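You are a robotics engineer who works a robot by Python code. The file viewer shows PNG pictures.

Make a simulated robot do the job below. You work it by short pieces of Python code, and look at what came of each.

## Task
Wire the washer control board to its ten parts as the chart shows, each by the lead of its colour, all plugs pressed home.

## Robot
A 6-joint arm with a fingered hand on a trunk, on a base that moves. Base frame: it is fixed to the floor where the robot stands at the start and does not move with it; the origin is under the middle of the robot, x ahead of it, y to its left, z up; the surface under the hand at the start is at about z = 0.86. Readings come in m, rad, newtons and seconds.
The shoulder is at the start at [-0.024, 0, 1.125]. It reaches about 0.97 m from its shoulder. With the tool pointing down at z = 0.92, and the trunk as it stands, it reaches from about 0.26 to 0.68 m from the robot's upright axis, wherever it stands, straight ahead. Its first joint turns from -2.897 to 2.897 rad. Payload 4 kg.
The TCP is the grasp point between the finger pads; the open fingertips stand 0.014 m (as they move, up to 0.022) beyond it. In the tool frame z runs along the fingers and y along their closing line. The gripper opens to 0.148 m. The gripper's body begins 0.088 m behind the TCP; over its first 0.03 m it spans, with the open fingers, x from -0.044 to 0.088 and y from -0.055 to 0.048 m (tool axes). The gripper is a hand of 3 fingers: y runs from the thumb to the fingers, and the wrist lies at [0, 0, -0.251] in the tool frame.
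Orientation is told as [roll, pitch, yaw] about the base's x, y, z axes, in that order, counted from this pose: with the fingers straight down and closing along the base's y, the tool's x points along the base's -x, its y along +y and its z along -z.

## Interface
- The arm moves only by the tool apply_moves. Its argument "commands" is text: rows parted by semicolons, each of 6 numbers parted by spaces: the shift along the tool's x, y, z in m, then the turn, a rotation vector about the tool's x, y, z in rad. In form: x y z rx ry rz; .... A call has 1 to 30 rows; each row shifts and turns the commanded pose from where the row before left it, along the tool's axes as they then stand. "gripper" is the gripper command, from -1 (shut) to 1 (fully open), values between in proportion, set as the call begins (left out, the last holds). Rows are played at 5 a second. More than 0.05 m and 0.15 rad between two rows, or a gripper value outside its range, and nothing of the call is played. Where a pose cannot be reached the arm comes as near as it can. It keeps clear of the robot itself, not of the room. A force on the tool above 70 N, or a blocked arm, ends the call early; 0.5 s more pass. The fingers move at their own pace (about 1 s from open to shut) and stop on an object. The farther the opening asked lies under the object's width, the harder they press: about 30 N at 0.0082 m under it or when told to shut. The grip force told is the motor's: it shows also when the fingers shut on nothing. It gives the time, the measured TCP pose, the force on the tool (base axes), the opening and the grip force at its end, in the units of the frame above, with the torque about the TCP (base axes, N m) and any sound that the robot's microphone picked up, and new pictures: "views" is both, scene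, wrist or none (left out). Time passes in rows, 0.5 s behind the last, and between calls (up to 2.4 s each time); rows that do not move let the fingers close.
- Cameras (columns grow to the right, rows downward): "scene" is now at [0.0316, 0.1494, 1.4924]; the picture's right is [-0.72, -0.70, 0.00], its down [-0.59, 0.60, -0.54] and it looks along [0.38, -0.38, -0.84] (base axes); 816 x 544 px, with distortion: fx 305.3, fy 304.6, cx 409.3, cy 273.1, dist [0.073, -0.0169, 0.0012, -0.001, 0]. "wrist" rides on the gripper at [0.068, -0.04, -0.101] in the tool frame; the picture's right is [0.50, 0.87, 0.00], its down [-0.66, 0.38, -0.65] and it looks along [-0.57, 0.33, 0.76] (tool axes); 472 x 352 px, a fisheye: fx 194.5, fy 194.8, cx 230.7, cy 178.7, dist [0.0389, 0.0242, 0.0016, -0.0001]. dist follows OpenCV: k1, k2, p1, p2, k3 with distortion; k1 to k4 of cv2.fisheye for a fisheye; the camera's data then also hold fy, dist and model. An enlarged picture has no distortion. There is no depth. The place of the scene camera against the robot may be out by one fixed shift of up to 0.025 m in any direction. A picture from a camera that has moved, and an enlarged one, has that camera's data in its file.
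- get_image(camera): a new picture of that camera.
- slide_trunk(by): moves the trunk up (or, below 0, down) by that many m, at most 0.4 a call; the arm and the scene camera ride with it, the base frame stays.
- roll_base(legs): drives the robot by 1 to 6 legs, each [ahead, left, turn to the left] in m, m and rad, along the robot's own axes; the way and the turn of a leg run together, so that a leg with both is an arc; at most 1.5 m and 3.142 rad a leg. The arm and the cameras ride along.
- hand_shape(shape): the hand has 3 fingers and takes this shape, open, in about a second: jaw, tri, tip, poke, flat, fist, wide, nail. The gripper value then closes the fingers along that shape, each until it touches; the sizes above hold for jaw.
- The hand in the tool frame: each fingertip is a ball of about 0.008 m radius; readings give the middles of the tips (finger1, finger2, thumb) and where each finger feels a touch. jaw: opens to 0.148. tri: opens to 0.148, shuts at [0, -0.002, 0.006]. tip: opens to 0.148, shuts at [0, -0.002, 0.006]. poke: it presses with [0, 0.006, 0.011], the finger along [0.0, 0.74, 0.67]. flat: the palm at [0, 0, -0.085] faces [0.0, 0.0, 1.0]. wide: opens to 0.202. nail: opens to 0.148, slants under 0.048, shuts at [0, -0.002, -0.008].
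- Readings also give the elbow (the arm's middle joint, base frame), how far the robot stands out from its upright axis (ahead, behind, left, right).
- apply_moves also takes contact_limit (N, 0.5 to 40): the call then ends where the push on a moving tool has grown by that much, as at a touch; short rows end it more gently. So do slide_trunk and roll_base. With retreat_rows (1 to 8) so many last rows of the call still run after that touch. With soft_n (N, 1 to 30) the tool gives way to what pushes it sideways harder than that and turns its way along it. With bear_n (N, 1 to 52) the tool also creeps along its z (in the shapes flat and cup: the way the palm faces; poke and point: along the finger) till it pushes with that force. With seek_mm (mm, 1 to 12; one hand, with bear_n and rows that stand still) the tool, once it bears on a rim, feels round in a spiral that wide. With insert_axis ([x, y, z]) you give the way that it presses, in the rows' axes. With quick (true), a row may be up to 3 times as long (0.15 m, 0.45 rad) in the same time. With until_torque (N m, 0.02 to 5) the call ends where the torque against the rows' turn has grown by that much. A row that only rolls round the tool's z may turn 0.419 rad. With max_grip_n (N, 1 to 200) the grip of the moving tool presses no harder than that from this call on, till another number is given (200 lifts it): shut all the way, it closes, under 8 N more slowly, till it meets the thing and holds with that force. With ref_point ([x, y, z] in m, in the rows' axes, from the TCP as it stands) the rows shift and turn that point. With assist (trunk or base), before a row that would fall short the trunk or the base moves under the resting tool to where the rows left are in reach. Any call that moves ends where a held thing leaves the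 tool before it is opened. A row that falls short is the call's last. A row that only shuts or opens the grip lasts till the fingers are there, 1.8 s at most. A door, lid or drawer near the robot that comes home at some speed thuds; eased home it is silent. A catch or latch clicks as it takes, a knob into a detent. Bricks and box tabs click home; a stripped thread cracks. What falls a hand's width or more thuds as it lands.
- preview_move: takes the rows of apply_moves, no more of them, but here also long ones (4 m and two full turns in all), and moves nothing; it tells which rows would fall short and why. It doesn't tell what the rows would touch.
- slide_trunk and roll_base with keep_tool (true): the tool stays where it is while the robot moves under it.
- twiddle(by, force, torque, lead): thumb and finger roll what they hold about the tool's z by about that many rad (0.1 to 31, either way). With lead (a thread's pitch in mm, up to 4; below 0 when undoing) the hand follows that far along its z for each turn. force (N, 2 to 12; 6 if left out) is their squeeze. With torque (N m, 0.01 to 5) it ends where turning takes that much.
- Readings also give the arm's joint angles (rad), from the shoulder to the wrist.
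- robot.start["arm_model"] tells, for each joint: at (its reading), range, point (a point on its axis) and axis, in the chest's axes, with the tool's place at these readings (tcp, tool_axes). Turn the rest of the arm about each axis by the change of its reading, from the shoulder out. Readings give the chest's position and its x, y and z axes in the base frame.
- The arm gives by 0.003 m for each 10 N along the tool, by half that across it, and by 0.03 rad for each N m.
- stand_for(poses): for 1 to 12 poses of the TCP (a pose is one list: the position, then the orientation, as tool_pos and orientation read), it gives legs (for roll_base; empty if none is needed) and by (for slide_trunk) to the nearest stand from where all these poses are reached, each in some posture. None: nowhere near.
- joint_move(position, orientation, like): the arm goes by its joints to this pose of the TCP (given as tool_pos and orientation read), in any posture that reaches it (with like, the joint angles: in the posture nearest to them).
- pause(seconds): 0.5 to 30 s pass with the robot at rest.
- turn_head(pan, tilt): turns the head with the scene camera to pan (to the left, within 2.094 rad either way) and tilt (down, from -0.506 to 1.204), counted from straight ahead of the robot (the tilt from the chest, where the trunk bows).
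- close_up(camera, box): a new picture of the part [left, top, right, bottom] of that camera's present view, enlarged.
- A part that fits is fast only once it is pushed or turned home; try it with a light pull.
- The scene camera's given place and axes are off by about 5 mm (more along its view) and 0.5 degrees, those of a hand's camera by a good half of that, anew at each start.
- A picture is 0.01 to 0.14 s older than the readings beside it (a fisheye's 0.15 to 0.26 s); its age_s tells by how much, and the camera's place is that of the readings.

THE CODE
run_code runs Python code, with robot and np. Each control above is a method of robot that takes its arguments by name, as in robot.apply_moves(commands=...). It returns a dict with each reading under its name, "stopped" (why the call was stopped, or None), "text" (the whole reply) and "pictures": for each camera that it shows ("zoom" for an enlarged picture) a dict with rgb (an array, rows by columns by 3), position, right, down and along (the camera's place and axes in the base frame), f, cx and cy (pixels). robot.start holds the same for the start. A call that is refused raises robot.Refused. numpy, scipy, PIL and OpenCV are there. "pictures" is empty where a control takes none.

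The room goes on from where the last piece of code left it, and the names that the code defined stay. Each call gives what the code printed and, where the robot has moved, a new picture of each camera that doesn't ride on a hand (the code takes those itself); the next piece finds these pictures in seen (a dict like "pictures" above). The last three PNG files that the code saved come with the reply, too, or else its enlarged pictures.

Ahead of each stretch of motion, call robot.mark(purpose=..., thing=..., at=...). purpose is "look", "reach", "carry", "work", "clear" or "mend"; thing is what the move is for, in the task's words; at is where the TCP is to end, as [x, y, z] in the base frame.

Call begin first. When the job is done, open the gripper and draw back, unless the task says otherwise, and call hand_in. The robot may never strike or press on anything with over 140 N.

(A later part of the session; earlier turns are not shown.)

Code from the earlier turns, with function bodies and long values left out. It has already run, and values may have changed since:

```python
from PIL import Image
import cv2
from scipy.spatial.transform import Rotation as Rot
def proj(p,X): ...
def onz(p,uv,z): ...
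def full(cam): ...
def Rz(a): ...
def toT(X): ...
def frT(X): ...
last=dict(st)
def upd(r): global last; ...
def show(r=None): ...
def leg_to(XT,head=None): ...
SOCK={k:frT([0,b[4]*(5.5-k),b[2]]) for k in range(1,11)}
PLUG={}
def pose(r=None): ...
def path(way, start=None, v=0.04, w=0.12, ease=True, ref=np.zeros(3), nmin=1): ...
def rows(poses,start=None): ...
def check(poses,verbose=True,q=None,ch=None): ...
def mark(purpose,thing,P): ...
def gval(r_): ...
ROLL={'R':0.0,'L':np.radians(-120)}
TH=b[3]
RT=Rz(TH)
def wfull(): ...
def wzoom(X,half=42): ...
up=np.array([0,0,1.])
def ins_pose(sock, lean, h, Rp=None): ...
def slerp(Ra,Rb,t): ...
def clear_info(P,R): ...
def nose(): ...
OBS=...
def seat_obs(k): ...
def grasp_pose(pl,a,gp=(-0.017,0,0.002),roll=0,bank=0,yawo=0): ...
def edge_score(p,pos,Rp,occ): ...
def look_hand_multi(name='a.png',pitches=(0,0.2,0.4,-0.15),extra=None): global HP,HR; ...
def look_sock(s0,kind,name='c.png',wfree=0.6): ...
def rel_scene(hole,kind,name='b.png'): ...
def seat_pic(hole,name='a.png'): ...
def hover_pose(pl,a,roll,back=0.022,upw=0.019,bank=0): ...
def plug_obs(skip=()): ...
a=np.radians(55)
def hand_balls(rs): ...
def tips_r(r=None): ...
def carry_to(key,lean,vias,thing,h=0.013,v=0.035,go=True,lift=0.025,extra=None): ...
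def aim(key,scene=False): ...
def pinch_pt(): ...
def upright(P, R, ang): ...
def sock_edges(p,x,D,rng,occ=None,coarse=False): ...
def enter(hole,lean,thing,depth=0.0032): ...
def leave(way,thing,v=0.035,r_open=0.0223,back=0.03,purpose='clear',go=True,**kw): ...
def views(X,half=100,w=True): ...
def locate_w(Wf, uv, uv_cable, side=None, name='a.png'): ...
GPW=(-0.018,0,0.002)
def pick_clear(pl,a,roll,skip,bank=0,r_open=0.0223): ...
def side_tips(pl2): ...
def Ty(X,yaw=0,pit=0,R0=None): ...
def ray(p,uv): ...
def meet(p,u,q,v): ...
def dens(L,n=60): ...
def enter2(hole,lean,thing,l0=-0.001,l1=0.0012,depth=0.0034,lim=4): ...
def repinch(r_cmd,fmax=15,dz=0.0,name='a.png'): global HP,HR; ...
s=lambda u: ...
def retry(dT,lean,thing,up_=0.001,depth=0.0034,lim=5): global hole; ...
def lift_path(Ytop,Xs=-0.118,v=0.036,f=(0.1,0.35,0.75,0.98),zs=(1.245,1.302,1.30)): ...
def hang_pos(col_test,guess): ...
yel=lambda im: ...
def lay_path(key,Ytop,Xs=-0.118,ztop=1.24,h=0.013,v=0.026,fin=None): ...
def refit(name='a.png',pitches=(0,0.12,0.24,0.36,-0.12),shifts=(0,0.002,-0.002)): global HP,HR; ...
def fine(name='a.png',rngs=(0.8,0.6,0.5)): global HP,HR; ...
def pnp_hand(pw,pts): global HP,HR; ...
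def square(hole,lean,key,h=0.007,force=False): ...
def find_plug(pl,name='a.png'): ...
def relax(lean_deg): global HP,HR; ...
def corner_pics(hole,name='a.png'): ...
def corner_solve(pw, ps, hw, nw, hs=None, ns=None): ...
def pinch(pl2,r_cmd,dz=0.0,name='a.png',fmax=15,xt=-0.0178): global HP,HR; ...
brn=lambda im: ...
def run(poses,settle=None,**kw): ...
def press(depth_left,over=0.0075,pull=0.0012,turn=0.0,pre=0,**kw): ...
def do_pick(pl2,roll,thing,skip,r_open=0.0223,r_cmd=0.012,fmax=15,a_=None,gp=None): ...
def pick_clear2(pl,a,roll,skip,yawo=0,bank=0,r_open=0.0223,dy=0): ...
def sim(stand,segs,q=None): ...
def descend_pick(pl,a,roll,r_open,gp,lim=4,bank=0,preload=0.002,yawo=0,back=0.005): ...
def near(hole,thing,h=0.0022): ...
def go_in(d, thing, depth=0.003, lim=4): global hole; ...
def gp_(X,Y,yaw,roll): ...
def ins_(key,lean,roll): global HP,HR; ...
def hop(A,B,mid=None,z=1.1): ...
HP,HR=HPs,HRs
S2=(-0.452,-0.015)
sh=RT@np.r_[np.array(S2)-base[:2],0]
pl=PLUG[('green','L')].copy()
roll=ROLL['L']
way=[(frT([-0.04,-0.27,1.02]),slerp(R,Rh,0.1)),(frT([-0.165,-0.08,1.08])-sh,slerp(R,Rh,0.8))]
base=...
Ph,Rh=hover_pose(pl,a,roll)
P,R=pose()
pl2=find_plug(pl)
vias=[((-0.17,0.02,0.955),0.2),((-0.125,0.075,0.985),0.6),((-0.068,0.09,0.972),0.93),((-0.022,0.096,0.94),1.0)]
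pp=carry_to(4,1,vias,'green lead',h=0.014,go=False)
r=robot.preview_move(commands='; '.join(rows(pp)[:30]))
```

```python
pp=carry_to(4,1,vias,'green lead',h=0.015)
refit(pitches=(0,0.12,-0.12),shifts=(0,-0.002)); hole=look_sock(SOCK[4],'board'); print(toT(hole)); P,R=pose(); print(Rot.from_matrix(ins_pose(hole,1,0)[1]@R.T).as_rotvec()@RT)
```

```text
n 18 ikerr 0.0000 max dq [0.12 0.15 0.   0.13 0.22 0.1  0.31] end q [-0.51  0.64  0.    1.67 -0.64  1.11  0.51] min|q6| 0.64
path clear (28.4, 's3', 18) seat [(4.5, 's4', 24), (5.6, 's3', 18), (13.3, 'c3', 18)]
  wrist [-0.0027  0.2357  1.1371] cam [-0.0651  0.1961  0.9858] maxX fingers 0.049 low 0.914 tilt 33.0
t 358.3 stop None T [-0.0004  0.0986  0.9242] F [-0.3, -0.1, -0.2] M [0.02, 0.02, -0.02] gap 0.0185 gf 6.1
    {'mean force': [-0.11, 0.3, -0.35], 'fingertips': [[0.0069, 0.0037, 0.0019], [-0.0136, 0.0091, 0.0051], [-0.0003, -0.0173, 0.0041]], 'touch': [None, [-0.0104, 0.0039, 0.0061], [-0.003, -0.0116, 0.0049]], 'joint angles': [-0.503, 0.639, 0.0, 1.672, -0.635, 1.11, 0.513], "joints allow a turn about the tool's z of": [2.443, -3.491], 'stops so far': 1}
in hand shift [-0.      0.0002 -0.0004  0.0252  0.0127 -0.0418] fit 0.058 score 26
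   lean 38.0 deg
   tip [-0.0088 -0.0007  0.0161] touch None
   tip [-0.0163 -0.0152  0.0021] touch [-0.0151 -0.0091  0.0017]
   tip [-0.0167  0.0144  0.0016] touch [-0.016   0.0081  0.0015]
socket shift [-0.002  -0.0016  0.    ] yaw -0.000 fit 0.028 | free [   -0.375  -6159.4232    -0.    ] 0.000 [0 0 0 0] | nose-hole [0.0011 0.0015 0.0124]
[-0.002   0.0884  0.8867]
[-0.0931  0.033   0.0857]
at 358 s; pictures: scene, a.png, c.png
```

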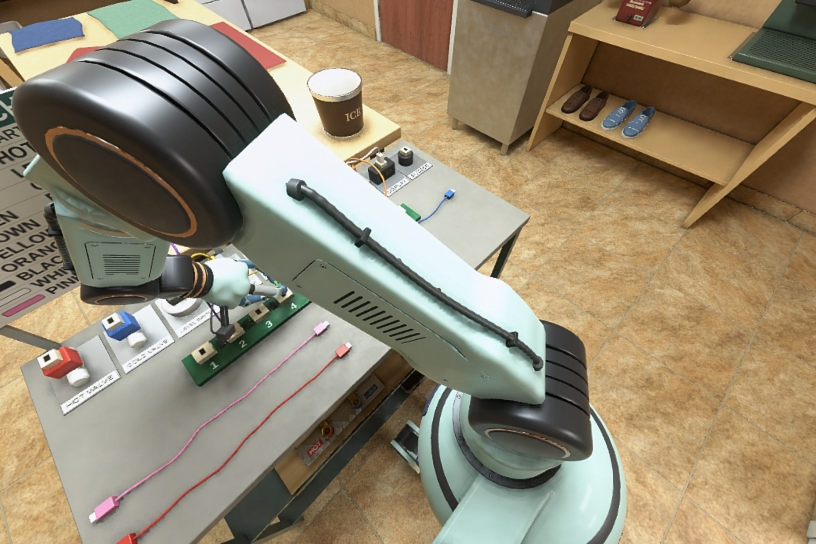

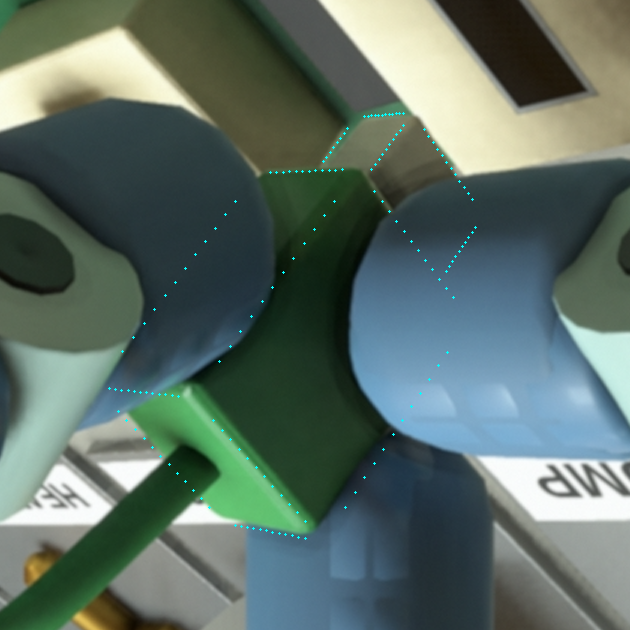

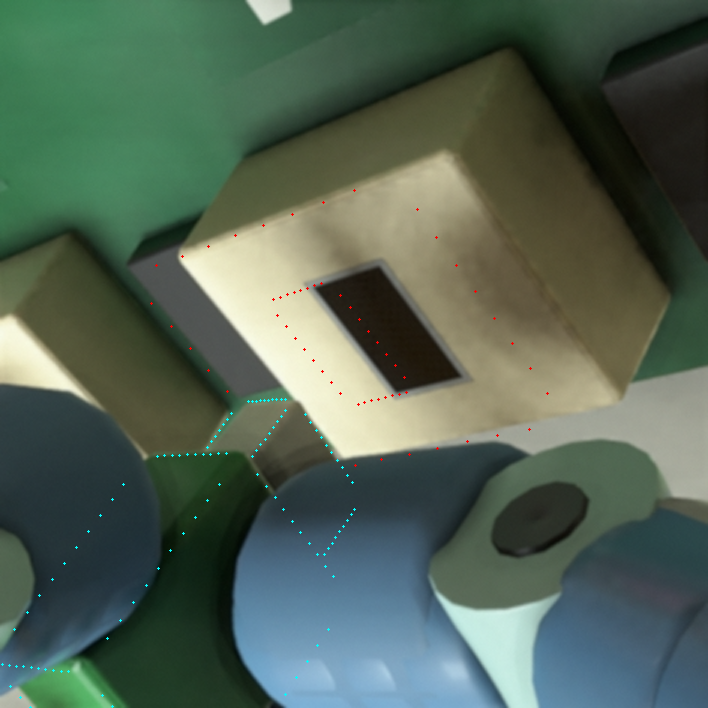

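```python
def find_sock(s0,kind,name='c.png'):
    P,R=pose(); pw=wzoom(s0+up*0.003,38); im=pw['rgb'].astype(float).mean(2); u0=proj(pw,s0)[0]
    m=(im<70).astype(np.uint8); n,lab,st,cen=cv2.connectedComponentsWithStats(cv2.morphologyEx(m,cv2.MORPH_OPEN,np.ones((5,5),np.uint8)))
    c=[(np.linalg.norm(cen[i]-u0),i) for i in range(1,n) if 1200<st[i,4]<5500 and np.linalg.norm(cen[i]-u0)<70]
    if c: s0=onz(pw,cen[min(c)[1]],s0[2])[0]
    return look_sock(s0,kind,name)
hole=find_sock(SOCK[4],'board','b.png'); print(toT(hole)); DS=hole-SOCK[4]
mark('work','green lead',ins_pose(hole,1,-0.0075)[0])
hole=square(hole,1,4,h=0.0075,force=True); P,R=pose(); print(Rot.from_matrix(ins_pose(hole,1,0)[1]@R.T).as_rotvec()@RT)
```

```text
socket shift [ 0.0003 -0.0002  0.    ] yaw -0.000 fit 0.051 | free [ 0.0015 -0.0022 -0.0019] 0.005 [8 8 8 8] | nose-hole [-0.     -0.0028  0.014 ]
[-0.001   0.0927  0.8851]
turn 0.131
t 359.3 stop None T [-0.0003  0.1026  0.9189] F [0.2, 0.6, 0.0] M [0.0, 0.02, 0.01] gap 0.0185 gf 6.2
    {'mean force': [-0.17, -0.01, -0.23], 'fingertips': [[0.0069, 0.0037, 0.0019], [-0.0141, 0.0091, 0.0058], [-0.0007, -0.0171, 0.006]], 'touch': [None, [-0.0112, 0.0033, 0.0059], [-0.0034, -0.0123, 0.0054]], 'joint angles': [-0.545, 0.695, 0.0, 1.641, -0.705, 1.175, 0.504], "joints allow a turn about the tool's z of": [2.443, -3.491], 'stops so far': 1}
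fine [ 0.0006 -0.0008 -0.0006 -0.0236 -0.0252 -0.0305] fit 0.046 score 35 lean 39.4
   tip [-0.009  -0.0006  0.0169] touch None
   tip [-0.0161 -0.0152  0.002 ] touch [-0.0161 -0.0087  0.0018]
   tip [-0.0163  0.0142  0.0016] touch [-0.0169  0.0087  0.0018]
socket shift [ 0.0014 -0.0044  0.    ] yaw 0.001 fit 0.022 | free [ 0.0004 -0.0029  0.0011] 0.007 [8 8 7 8] | nose-hole [0.0005 0.0016 0.0082]
[-0.0201  0.0331 -0.0213]
at 360 s; pictures: scene, b.png, a.png, c.png
```

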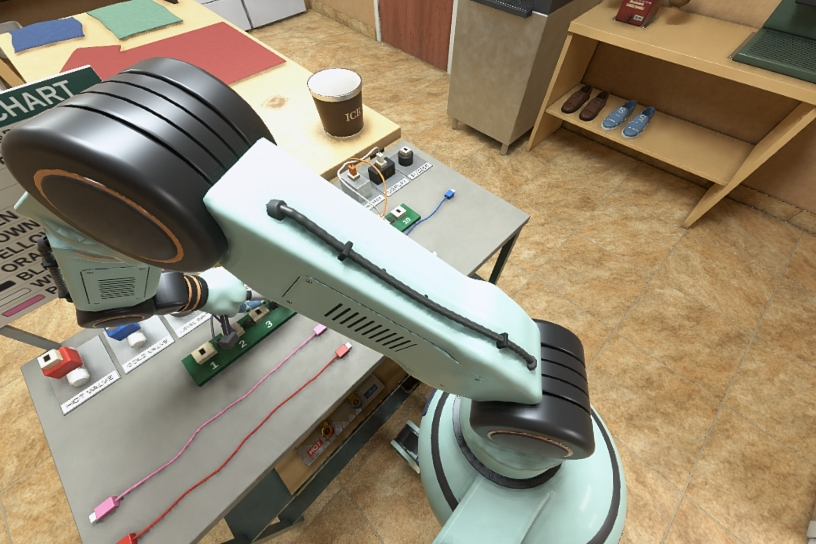

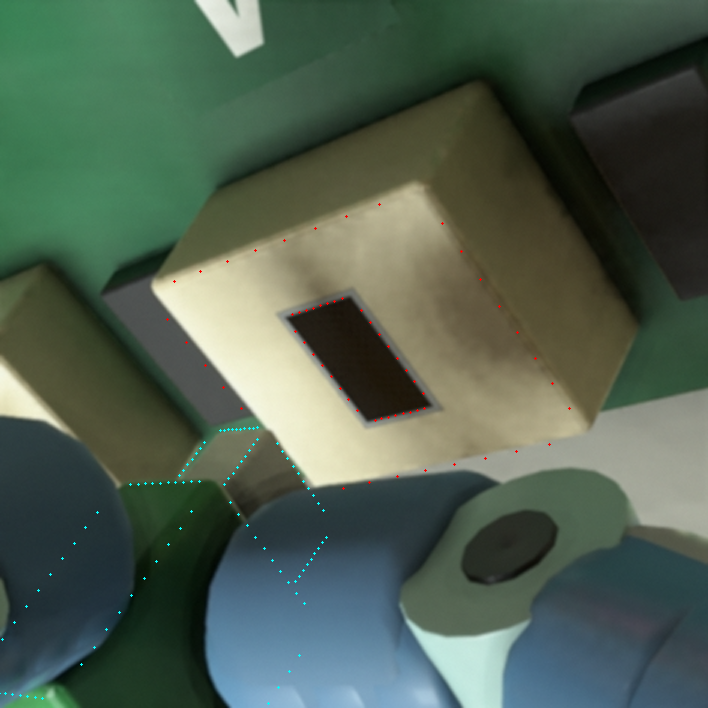

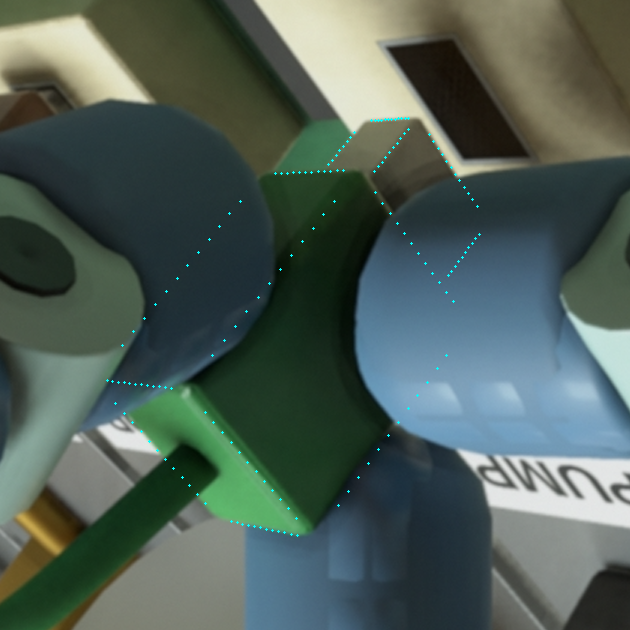

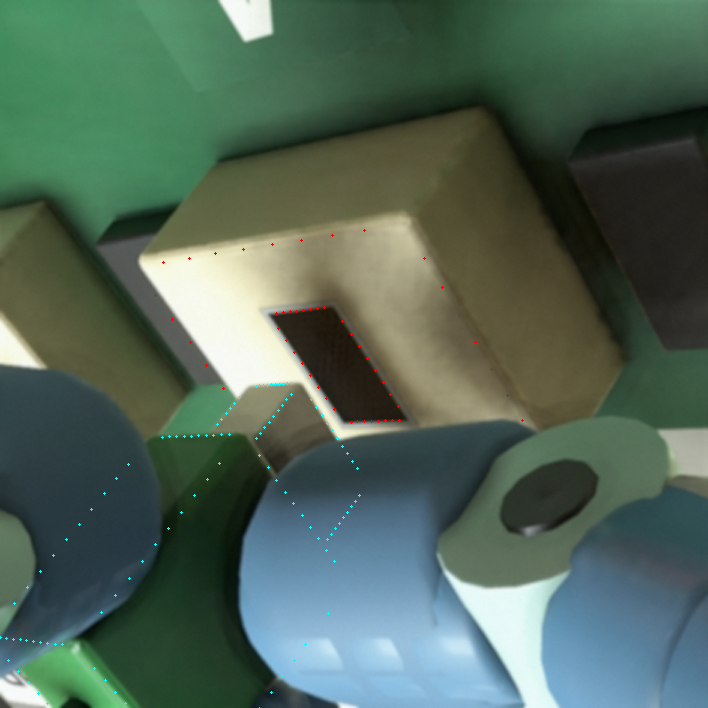

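```python
pw,ps=near(hole,'green lead',h=0.0018)
```

```text
t 360.4 stop None T [0.0004 0.1013 0.9126] F [-0.2, -0.2, 0.6] M [0.02, 0.02, -0.02] gap 0.0185 gf 6.4
    {'mean force': [-0.09, -0.17, -0.55], 'fingertips': [[0.0069, 0.0037, 0.0019], [-0.0141, 0.0091, 0.0058], [-0.0007, -0.0171, 0.006]], 'touch': [None, [-0.0126, 0.0029, 0.0069], [-0.0028, -0.012, 0.0055]], 'joint angles': [-0.541, 0.703, 0.0, 1.646, -0.712, 1.161, 0.511], "joints allow a turn about the tool's z of": [2.443, -3.491], 'stops so far': 1}
[0.0012 0.0002 0.0019]
at 361 s; pictures: scene, a.png
```

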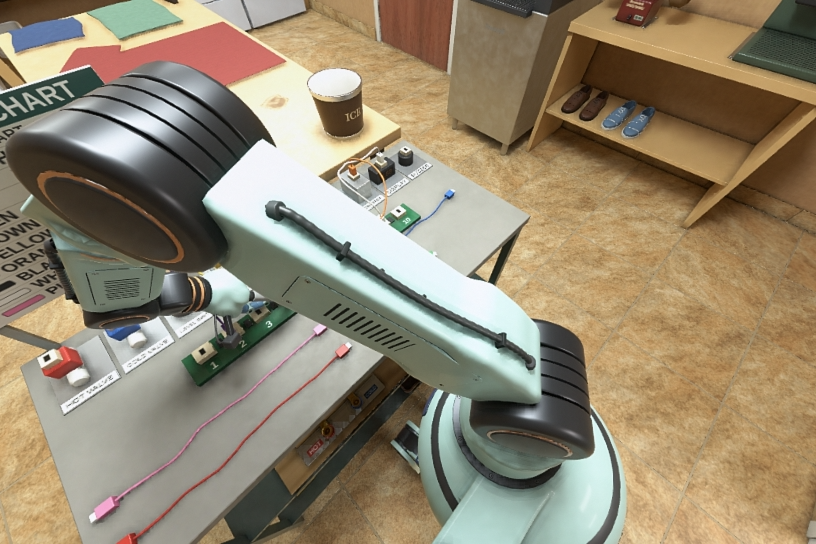

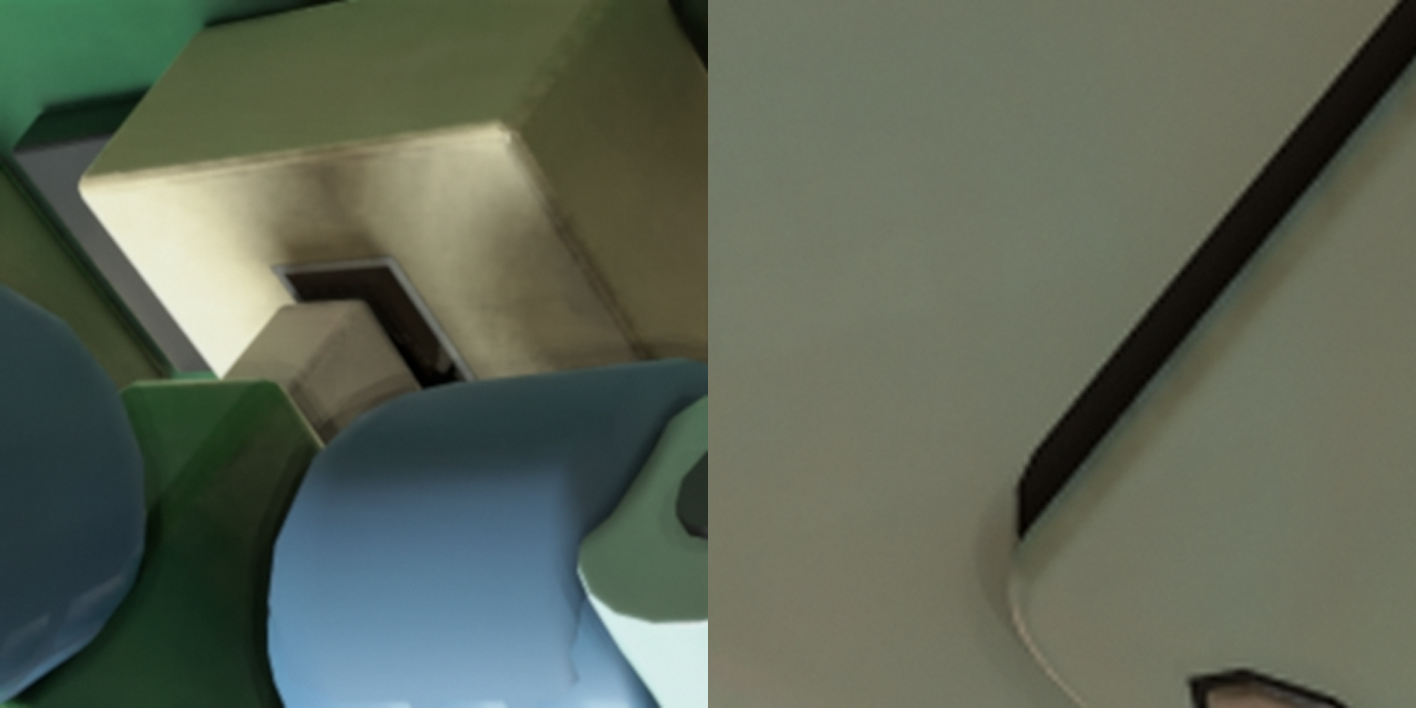

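```python
d1=corner_solve(pw,ps,(286,274),(281,305)); d2=corner_solve(pw,ps,(385,265),(364,299))
H0=HP.copy(); fine('b.png',rngs=(1.0,0.6,0.5)); print((nose()-hole)@RT); h3=look_sock(hole,'board',name=None)
```

```text
wrist [ 2.2151 -2.175   0.    ] [ 0.86   -1.4477 -1.    ]
wrist [ 2.2583 -3.3023  0.    ] [ 0.8598 -1.3609 -1.    ]
fine [ 0.0001  0.      0.0001 -0.0084 -0.0056  0.0136] fit 0.037 score 34 lean 39.7
   tip [-0.009  -0.0006  0.0168] touch None
   tip [-0.0163 -0.015   0.0018] touch [-0.0164 -0.0088 -0.    ]
   tip [-0.0162  0.0144  0.0016] touch [-0.0163  0.0089  0.0023]
[0.0011 0.0004 0.0018]
socket shift [0.0012 0.0007 0.    ] yaw -0.001 fit 0.004 | free [0.0012 0.0007 0.    ] 0.004 [5 0 0 8] | nose-hole [-0.0001 -0.0003  0.0018]
at 361 s; pictures: b.png
```

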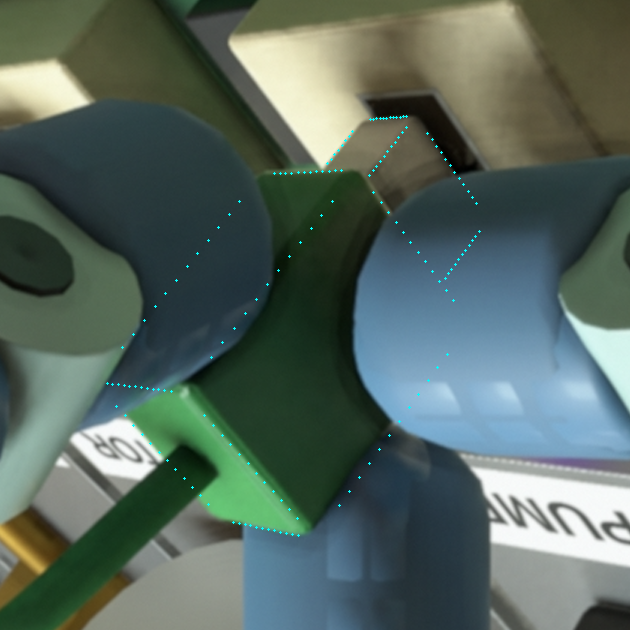

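```python
go_in(np.array([-0.0001,-0.0002,0.0018]),'green lead')
```

```text
t 362.2 stop stopped in row 6: the force on the tool changed by as much as was asked; the commanded pose now lies on the row's line, as far along as the tool got T [0.0003 0.1027 0.909 ] F [-0.3, 0.3, 2.1] M [0.03, 0.01, 0.01] gap 0.0198 gf 11.1
    {'fingertips': [[0.0021, 0.0018, -0.0018], [-0.0141, 0.0087, 0.0049], [-0.0004, -0.0166, 0.0049]], 'touch': [[0.0002, -0.0042, 0.0069], [-0.012, 0.0033, 0.0047], [-0.003, -0.0124, 0.0049]], 'joint angles': [-0.543, 0.712, 0.0, 1.641, -0.712, 1.161, 0.517], "joints allow a turn about the tool's z of": [2.443, -3.491], 'stops so far': 1, 'stopped in row 6': "the force on the tool changed by as much as was asked; the commanded pose now lies on the row's line, as far along as the tool got"}
[-0.0002  0.0012 -0.0018]
at 362 s; pictures: scene, a.png
```

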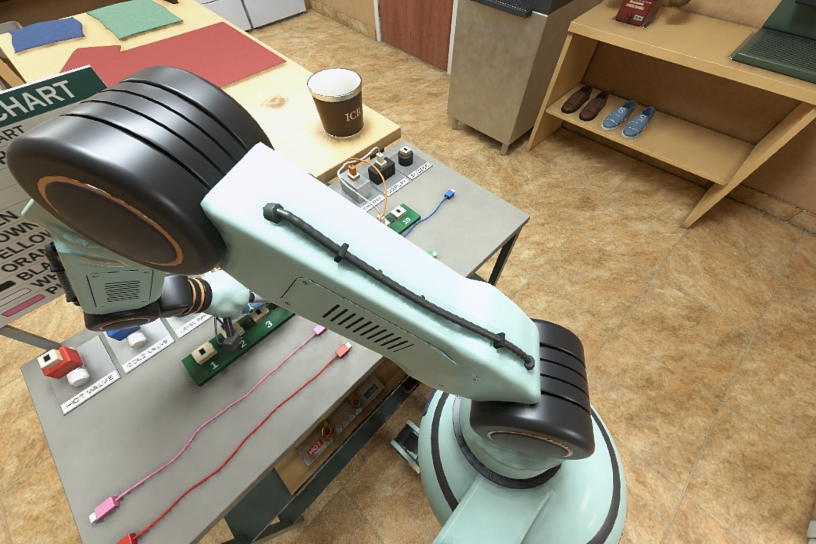

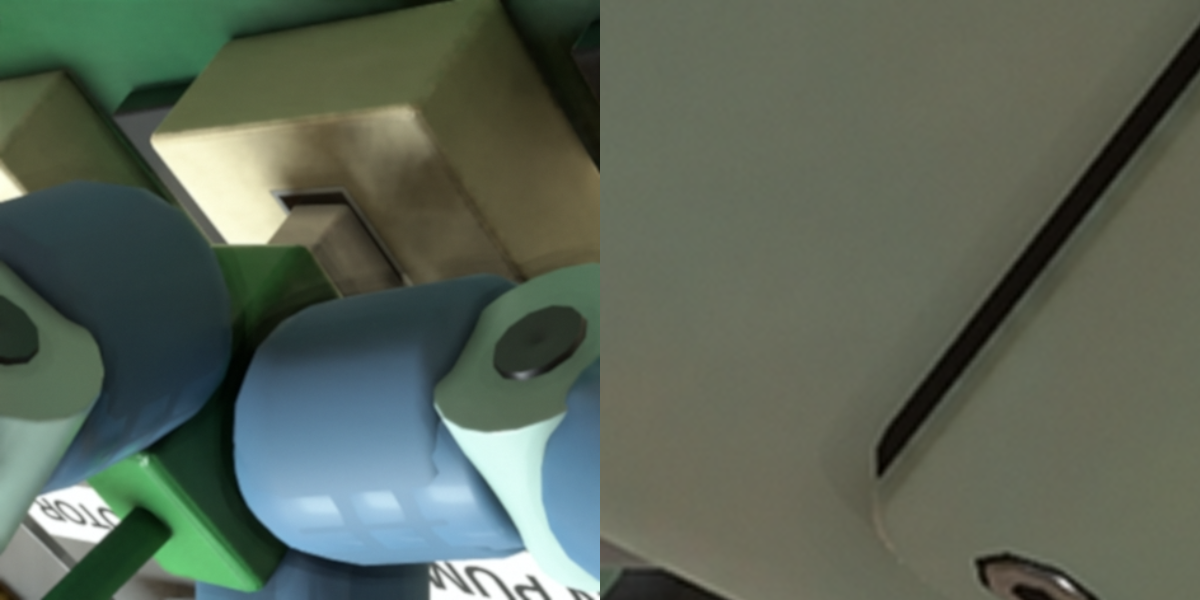

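```python
r=press(0.0055,over=0.008,pull=0.0022,turn=np.radians(11),pre=2,gripper=gval(0.010),max_grip_n=16); seat_pic(hole)
Wf=wfull(); Image.fromarray(cv2.resize(Wf['rgb'],None,fx=2,fy=2,interpolation=cv2.INTER_CUBIC)).save('b.png')
Image.fromarray(cv2.resize(wzoom(frT([-0.145,-0.255,0.868]),36)['rgb'],None,fx=1.5,fy=1.5)).save('c.png')
```

```text
t 365.4 stop None T [0.0006 0.1016 0.9057] F [-2.7, 0.5, -8.4] M [0.07, 0.0, -0.05] gap 0.0179 gf 16.3
    {'mean force': [-1.44, -0.14, -8.81], 'fingertips': [[0.0003, 0.0, -0.0025], [-0.0126, 0.0093, 0.0062], [-0.0004, -0.0166, 0.0049]], 'touch': [[-0.0034, 0.0001, 0.0053], [-0.0118, 0.0049, 0.0052], [-0.0016, -0.0112, 0.0048]], 'joint angles': [-0.475, 0.623, 0.0, 1.723, -0.602, 0.979, 0.398], "joints allow a turn about the tool's z of": [2.618, -3.316], 'heard': 'snap', 'stops so far': 1}
sunk [ 0.0003 -0.0011 -0.0033]
at 365 s; pictures: scene, a.png, b.png, c.png
```

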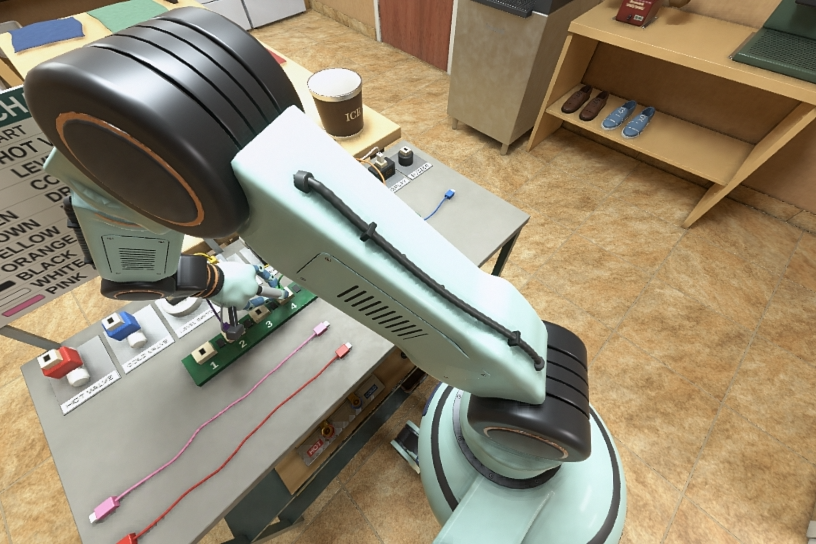

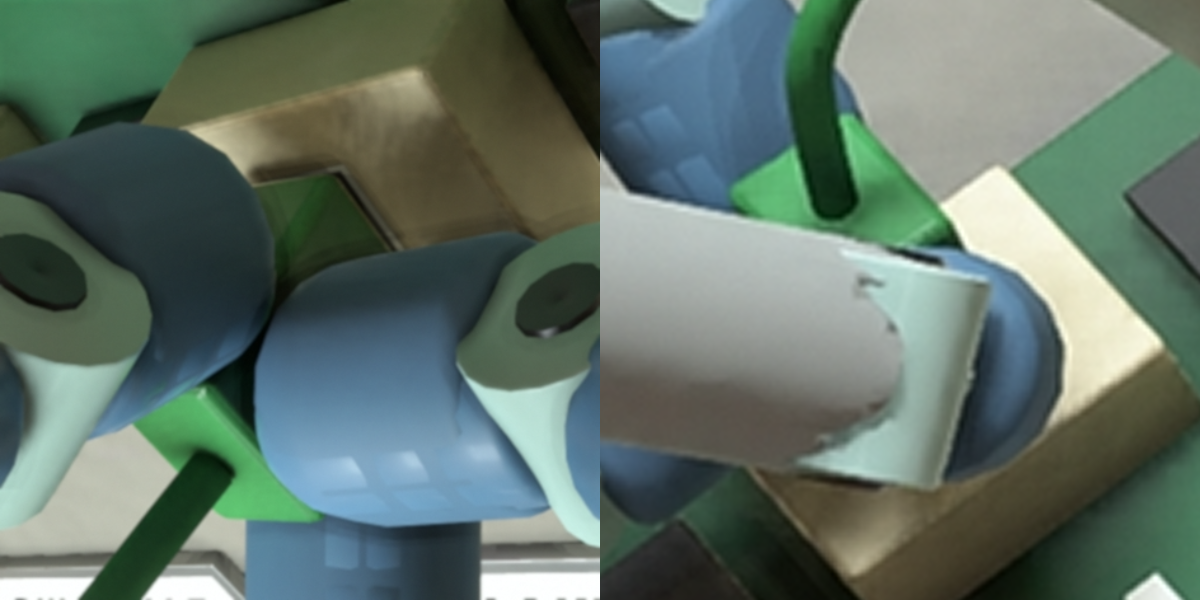

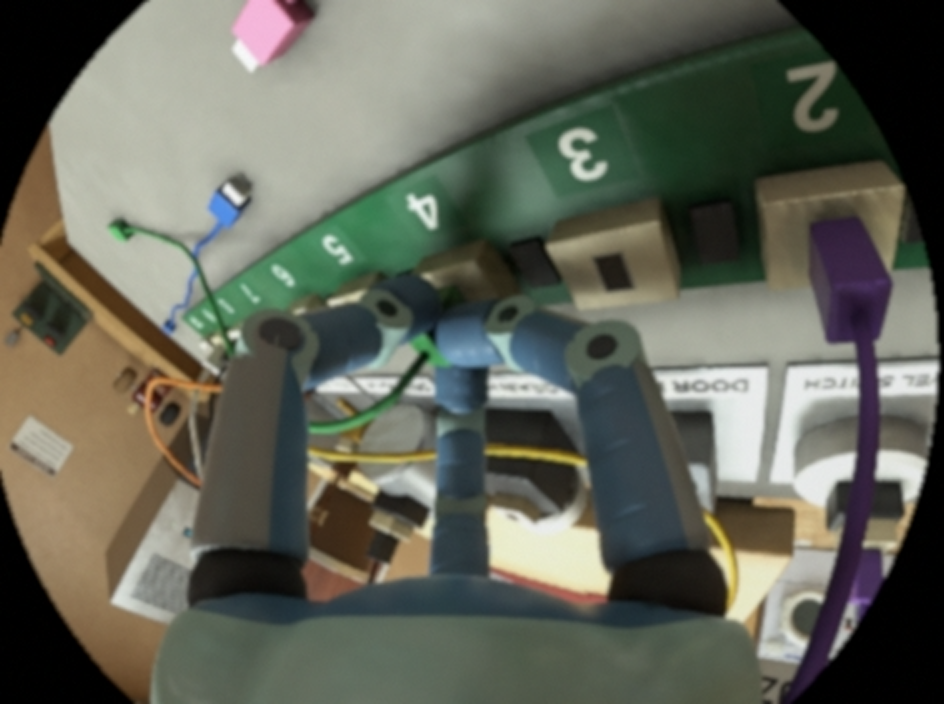

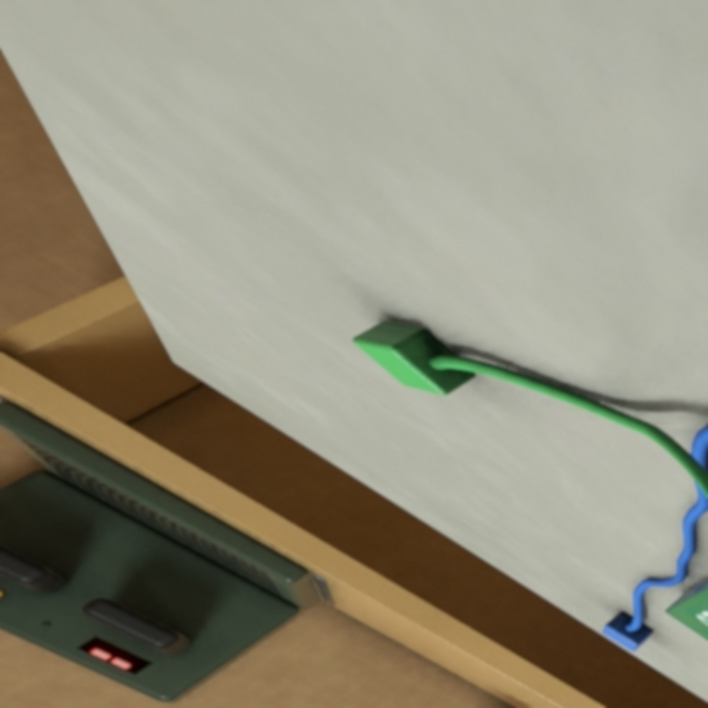

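```python
import inspect
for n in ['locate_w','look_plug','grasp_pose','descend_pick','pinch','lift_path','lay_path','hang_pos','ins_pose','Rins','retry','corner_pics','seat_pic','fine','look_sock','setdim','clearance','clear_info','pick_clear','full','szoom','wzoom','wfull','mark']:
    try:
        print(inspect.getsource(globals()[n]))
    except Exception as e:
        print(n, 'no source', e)
print(OBS); print({k:np.round(np.r_[toT(v[:3]),v[3]],3) for k,v in PLUG.items()})
full('scene')
```

```text
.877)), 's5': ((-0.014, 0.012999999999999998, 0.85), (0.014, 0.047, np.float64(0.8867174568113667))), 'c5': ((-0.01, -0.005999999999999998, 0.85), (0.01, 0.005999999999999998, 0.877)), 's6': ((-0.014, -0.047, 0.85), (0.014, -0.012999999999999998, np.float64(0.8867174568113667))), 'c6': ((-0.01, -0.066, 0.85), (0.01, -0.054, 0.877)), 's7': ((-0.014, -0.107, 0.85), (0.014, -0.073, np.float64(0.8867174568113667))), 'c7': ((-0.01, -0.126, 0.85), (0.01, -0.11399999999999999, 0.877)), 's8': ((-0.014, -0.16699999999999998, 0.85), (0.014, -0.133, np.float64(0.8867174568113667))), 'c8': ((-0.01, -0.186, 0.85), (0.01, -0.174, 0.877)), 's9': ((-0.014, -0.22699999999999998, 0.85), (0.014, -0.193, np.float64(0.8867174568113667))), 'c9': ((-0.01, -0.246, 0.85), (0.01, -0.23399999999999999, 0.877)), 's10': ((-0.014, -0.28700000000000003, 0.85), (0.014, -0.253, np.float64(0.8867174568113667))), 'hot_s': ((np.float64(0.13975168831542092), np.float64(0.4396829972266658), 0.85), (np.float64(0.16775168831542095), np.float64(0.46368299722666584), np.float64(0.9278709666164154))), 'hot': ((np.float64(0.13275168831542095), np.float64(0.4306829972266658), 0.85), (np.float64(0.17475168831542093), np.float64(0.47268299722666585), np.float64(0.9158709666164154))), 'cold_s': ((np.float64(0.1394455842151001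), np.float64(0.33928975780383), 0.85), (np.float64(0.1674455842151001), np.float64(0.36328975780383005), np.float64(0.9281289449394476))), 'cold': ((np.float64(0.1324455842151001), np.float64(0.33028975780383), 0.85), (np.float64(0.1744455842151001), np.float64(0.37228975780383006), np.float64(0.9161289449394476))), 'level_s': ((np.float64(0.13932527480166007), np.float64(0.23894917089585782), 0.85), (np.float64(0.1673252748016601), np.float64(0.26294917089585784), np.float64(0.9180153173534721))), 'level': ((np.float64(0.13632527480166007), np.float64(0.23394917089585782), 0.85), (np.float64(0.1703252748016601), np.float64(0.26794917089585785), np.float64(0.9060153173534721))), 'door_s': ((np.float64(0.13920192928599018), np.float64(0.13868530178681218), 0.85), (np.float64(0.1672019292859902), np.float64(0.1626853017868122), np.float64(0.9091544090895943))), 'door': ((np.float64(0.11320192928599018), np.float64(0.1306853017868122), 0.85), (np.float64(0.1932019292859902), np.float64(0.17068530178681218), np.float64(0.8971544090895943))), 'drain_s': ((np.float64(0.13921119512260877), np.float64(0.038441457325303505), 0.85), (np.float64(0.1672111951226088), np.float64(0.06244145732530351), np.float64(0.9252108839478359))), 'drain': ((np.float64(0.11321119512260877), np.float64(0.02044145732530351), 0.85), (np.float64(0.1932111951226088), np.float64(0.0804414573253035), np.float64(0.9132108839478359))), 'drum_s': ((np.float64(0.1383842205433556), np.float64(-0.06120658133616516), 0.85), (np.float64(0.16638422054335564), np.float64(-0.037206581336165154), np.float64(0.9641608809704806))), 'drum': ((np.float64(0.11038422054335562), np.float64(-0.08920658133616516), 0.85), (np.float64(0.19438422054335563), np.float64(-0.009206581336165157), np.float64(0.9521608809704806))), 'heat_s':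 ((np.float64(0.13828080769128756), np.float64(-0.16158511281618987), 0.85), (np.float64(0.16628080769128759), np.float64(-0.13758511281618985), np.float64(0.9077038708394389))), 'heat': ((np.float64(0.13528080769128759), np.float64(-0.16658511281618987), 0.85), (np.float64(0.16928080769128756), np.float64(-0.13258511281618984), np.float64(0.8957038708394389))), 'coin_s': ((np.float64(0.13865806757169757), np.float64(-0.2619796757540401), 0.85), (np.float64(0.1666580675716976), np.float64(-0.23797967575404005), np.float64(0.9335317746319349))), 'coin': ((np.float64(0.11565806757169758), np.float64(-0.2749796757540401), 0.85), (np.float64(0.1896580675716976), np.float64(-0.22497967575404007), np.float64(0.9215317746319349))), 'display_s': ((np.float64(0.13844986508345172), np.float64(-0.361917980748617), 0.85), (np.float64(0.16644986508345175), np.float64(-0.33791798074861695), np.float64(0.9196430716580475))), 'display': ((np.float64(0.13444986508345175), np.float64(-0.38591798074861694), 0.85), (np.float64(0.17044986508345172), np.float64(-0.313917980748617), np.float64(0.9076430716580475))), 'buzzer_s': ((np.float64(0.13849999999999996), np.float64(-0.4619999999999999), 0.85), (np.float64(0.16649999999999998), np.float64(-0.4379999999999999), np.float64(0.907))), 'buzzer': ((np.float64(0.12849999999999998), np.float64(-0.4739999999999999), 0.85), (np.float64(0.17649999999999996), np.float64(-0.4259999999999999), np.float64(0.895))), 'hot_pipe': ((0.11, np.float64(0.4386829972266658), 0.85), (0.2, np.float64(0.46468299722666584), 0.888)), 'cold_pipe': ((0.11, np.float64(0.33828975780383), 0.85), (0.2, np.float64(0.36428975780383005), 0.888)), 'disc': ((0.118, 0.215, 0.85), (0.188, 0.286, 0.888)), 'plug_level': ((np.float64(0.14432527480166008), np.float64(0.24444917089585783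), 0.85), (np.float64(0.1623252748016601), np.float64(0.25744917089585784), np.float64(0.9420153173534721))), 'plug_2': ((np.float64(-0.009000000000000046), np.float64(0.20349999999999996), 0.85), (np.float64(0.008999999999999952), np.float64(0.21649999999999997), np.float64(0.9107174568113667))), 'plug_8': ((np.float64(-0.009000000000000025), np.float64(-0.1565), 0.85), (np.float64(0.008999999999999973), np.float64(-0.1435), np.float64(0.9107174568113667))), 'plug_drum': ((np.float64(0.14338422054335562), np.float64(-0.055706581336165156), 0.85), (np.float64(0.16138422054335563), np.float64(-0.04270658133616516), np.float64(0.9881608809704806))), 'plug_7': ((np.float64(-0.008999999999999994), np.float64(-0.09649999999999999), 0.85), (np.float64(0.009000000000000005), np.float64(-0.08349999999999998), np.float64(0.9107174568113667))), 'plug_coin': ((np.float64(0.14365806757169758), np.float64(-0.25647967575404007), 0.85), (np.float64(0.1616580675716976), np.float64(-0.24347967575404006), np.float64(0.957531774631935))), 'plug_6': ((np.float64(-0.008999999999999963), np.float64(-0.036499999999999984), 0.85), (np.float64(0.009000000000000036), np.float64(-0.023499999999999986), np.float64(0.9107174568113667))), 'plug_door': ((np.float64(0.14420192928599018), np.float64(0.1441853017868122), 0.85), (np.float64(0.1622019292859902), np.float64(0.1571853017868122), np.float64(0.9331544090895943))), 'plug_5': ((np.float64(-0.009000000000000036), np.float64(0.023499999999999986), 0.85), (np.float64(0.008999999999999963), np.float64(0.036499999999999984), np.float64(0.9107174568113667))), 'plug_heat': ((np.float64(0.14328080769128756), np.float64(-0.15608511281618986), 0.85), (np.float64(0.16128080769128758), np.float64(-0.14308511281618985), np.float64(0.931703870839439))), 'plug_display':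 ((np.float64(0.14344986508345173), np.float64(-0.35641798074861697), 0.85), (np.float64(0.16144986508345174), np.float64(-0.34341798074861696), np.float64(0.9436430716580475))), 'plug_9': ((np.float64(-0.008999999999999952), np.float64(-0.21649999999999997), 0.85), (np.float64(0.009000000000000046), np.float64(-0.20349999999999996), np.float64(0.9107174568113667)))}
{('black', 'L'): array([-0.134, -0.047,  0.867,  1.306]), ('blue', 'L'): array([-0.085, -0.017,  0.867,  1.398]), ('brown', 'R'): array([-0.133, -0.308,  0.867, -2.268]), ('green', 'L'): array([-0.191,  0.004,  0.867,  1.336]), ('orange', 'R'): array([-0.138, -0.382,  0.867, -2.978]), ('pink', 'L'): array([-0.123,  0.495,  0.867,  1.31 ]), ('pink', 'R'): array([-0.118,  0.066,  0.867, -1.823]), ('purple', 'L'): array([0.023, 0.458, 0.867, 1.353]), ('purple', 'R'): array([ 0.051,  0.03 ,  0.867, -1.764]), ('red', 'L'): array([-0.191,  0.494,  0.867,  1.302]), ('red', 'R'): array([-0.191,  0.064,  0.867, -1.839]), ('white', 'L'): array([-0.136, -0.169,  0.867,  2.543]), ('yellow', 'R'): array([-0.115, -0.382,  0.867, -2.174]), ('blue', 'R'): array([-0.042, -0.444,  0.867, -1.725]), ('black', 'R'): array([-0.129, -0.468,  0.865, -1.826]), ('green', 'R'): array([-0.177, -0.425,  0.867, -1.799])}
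at 365 s; pictures: none, as the robot has not moved
```

```python
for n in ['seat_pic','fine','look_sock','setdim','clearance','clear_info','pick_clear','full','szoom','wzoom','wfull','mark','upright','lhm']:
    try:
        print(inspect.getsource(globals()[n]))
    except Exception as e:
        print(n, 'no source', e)
S=full('scene')
```

```text
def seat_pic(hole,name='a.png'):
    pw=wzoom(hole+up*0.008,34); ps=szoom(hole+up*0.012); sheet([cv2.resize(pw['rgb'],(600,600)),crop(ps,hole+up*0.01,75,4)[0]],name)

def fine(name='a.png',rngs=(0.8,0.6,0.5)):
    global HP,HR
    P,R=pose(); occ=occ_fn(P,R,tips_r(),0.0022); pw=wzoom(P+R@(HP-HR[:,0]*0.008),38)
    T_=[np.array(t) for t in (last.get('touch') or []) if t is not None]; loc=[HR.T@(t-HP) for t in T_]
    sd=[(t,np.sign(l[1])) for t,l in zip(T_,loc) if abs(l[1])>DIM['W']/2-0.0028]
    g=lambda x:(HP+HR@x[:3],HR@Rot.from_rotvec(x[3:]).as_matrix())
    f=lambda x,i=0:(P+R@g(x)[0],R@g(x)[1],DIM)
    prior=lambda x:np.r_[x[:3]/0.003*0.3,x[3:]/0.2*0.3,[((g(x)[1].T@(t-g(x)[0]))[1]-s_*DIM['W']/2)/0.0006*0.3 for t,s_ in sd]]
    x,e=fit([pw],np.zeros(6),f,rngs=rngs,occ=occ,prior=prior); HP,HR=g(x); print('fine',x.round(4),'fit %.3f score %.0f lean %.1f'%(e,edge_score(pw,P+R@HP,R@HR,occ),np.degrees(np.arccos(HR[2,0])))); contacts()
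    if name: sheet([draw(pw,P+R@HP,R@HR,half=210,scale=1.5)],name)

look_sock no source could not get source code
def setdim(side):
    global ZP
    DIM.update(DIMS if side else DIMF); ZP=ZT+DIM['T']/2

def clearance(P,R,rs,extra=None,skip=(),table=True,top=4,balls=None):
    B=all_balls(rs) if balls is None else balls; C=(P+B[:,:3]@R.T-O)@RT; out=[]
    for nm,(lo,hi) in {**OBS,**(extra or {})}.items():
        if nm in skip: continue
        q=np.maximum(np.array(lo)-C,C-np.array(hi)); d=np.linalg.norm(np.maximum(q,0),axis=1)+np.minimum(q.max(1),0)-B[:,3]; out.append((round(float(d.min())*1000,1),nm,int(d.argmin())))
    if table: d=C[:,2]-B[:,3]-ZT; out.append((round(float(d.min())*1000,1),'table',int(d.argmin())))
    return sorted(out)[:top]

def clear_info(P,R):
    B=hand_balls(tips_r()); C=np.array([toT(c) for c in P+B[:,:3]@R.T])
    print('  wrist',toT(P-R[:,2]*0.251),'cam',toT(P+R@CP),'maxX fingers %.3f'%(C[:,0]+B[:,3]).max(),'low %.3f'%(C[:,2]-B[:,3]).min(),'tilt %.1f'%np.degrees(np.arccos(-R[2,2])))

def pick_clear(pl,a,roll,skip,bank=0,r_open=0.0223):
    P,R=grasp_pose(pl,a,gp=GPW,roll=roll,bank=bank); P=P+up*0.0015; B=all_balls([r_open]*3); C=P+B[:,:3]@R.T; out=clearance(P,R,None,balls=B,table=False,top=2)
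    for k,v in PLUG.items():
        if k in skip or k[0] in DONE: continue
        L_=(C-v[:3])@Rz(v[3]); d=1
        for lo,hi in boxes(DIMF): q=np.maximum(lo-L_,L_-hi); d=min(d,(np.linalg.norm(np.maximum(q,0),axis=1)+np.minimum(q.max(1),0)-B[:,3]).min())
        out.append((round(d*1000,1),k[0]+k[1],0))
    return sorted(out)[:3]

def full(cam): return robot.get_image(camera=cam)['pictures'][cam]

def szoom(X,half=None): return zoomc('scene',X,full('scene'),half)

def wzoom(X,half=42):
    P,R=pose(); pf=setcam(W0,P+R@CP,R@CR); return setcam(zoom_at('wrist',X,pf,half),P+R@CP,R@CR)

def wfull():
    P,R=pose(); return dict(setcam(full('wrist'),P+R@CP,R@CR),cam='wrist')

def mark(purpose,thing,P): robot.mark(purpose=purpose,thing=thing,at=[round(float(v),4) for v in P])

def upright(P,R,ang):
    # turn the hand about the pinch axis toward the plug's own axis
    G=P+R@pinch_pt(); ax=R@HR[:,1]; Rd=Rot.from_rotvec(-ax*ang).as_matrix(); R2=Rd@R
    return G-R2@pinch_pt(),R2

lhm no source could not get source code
at 365 s; pictures: none, as the robot has not moved
```

```python
seat_obs(4); PLUG.pop(('green','L'),None)
pl=locate_w(Wf,(121,232),(150,229),side=False,name='b.png')
Image.fromarray(S['rgb']).resize((1632,1088),Image.BICUBIC).save('a.png')
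print(toT(pl[:3]), pl[3]-TH)
```

```text
side False [-0.1572 -0.2355  0.8667] yaw -2.034 score 28
[-0.1572 -0.2355  0.8667] -2.033795908112266
at 365 s; pictures: b.png, a.png
```

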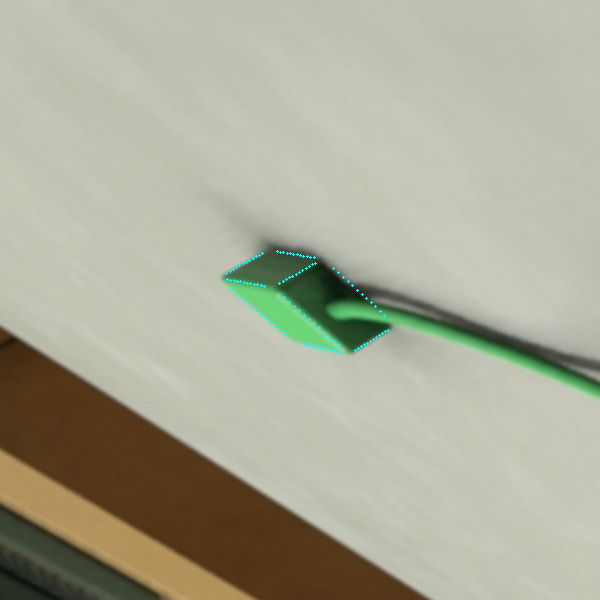

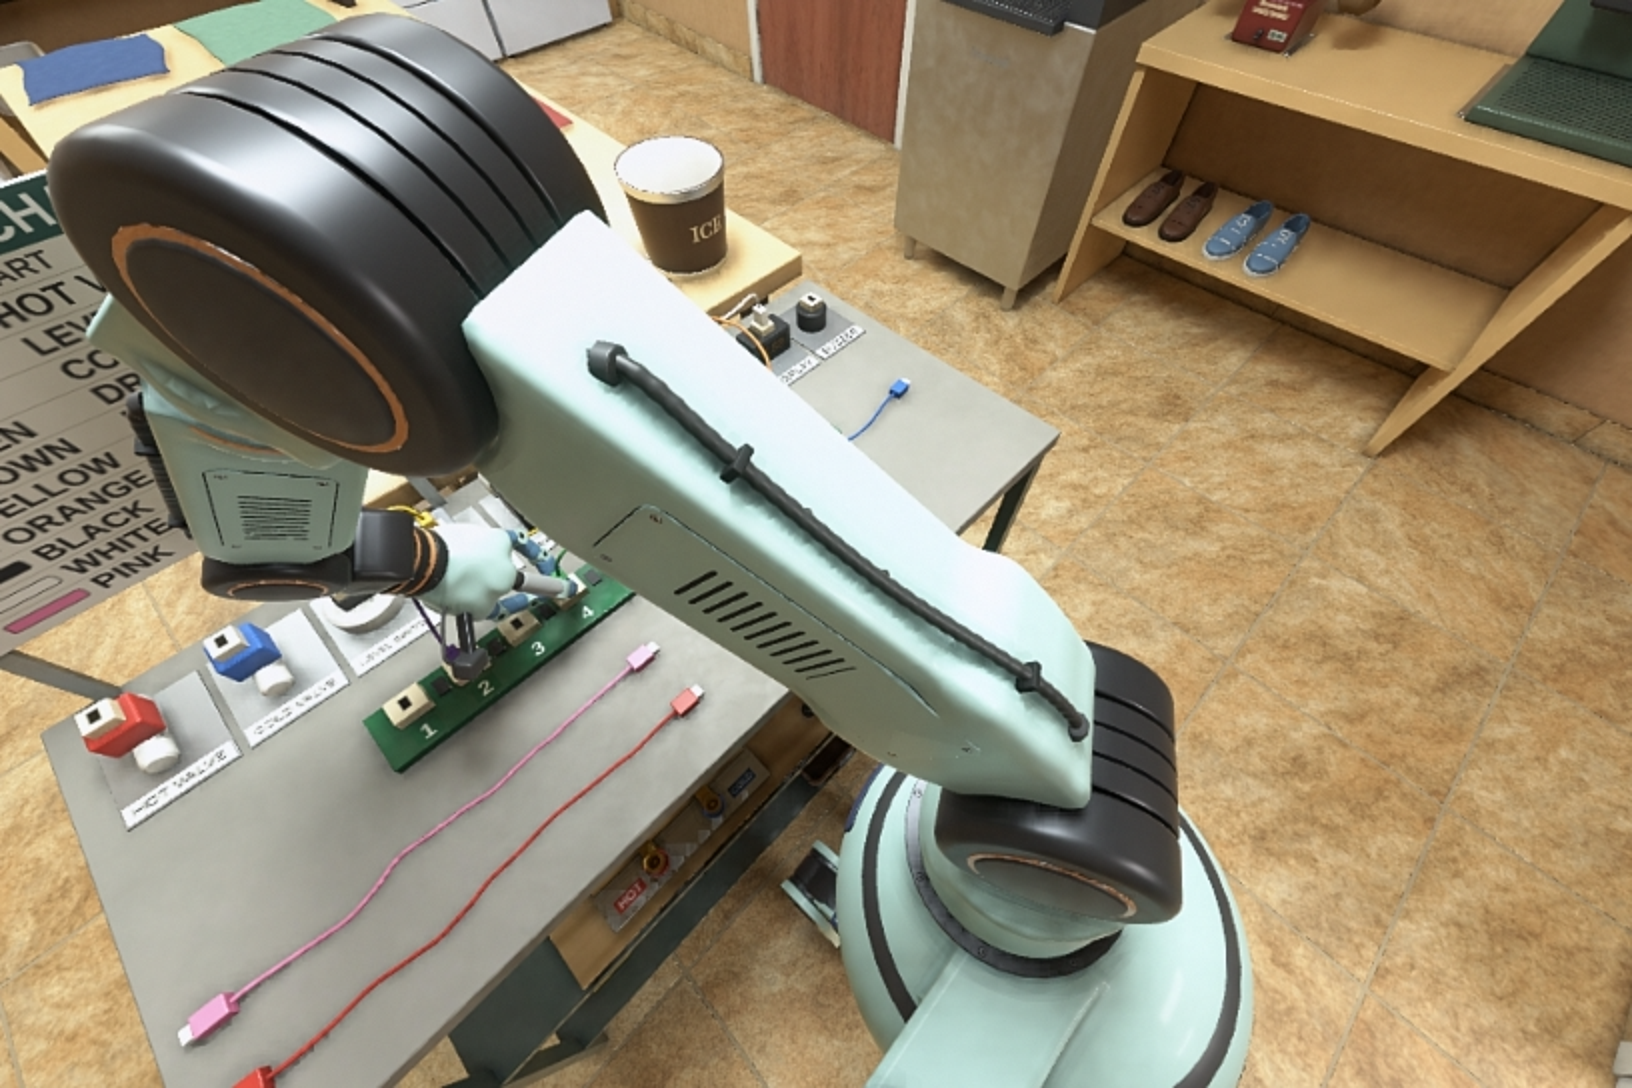

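```python
PLUG[('green','R')]=pl
Ph,Rh=hover_pose(pl,a,ROLL['L'])
P,R=pose()
print(toT(Ph), Rot.from_matrix(Rh@R.T).as_rotvec()@RT)
way=[(frT((-0.085,0.10,1.0)),slerp(R,Rh,0.2)),(frT((-0.14,-0.06,1.04)),slerp(R,Rh,0.65)),(Ph+up*0.04-Rz(pl[3])[:,0]*0.02,Rh),(Ph,Rh)]
pp=leave(way,'green lead',purpose='reach',go=False)
clear_info(Ph,Rh); print(pick_clear(pl,a,ROLL['L'],[('green','R')]))
# onward: pick -> drain
Pg,Rg=grasp_pose(pl,a,gp=GPW,roll=ROLL['L'])
Pi,Ri=ins_pose(SOCK['drain'],1,0.014)
print(Rot.from_matrix(Ri@Rg.T).as_rotvec()@RT); clear_info(Pi,Ri)
print(base, last['joint angles'])
```

```text
[-0.1398 -0.2006  0.8979] [0.398  1.8333 2.1129]
n 29 ikerr 0.0000 max dq [0.03 0.06 0.   0.06 0.06 0.05 0.15] end q [-0.02  0.66  0.    2.07 -0.94  1.11 -2.38] min|q6| 0.97
path clear (16.3, 'table', 51)
  wrist [-0.0479 -0.0167  1.0419] cam [-0.05   -0.1771  0.9909] maxX fingers -0.063 low 0.879 tilt 55.0
[(32.3, 'board', 61), (56.5, 'plug_8', 83), (np.float64(76.1), 'blueL', 0)]
[-0.498  -2.0748 -1.9291]
  wrist [0.1536 0.2227 1.1568] cam [0.0859 0.1627 1.0148] maxX fingers 0.203 low 0.951 tilt 39.7
[-0.4473 -0.0235  0.    ] [-0.475, 0.623, 0.0, 1.723, -0.602, 0.979, 0.398]
at 365 s; pictures: none, as the robot has not moved
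```

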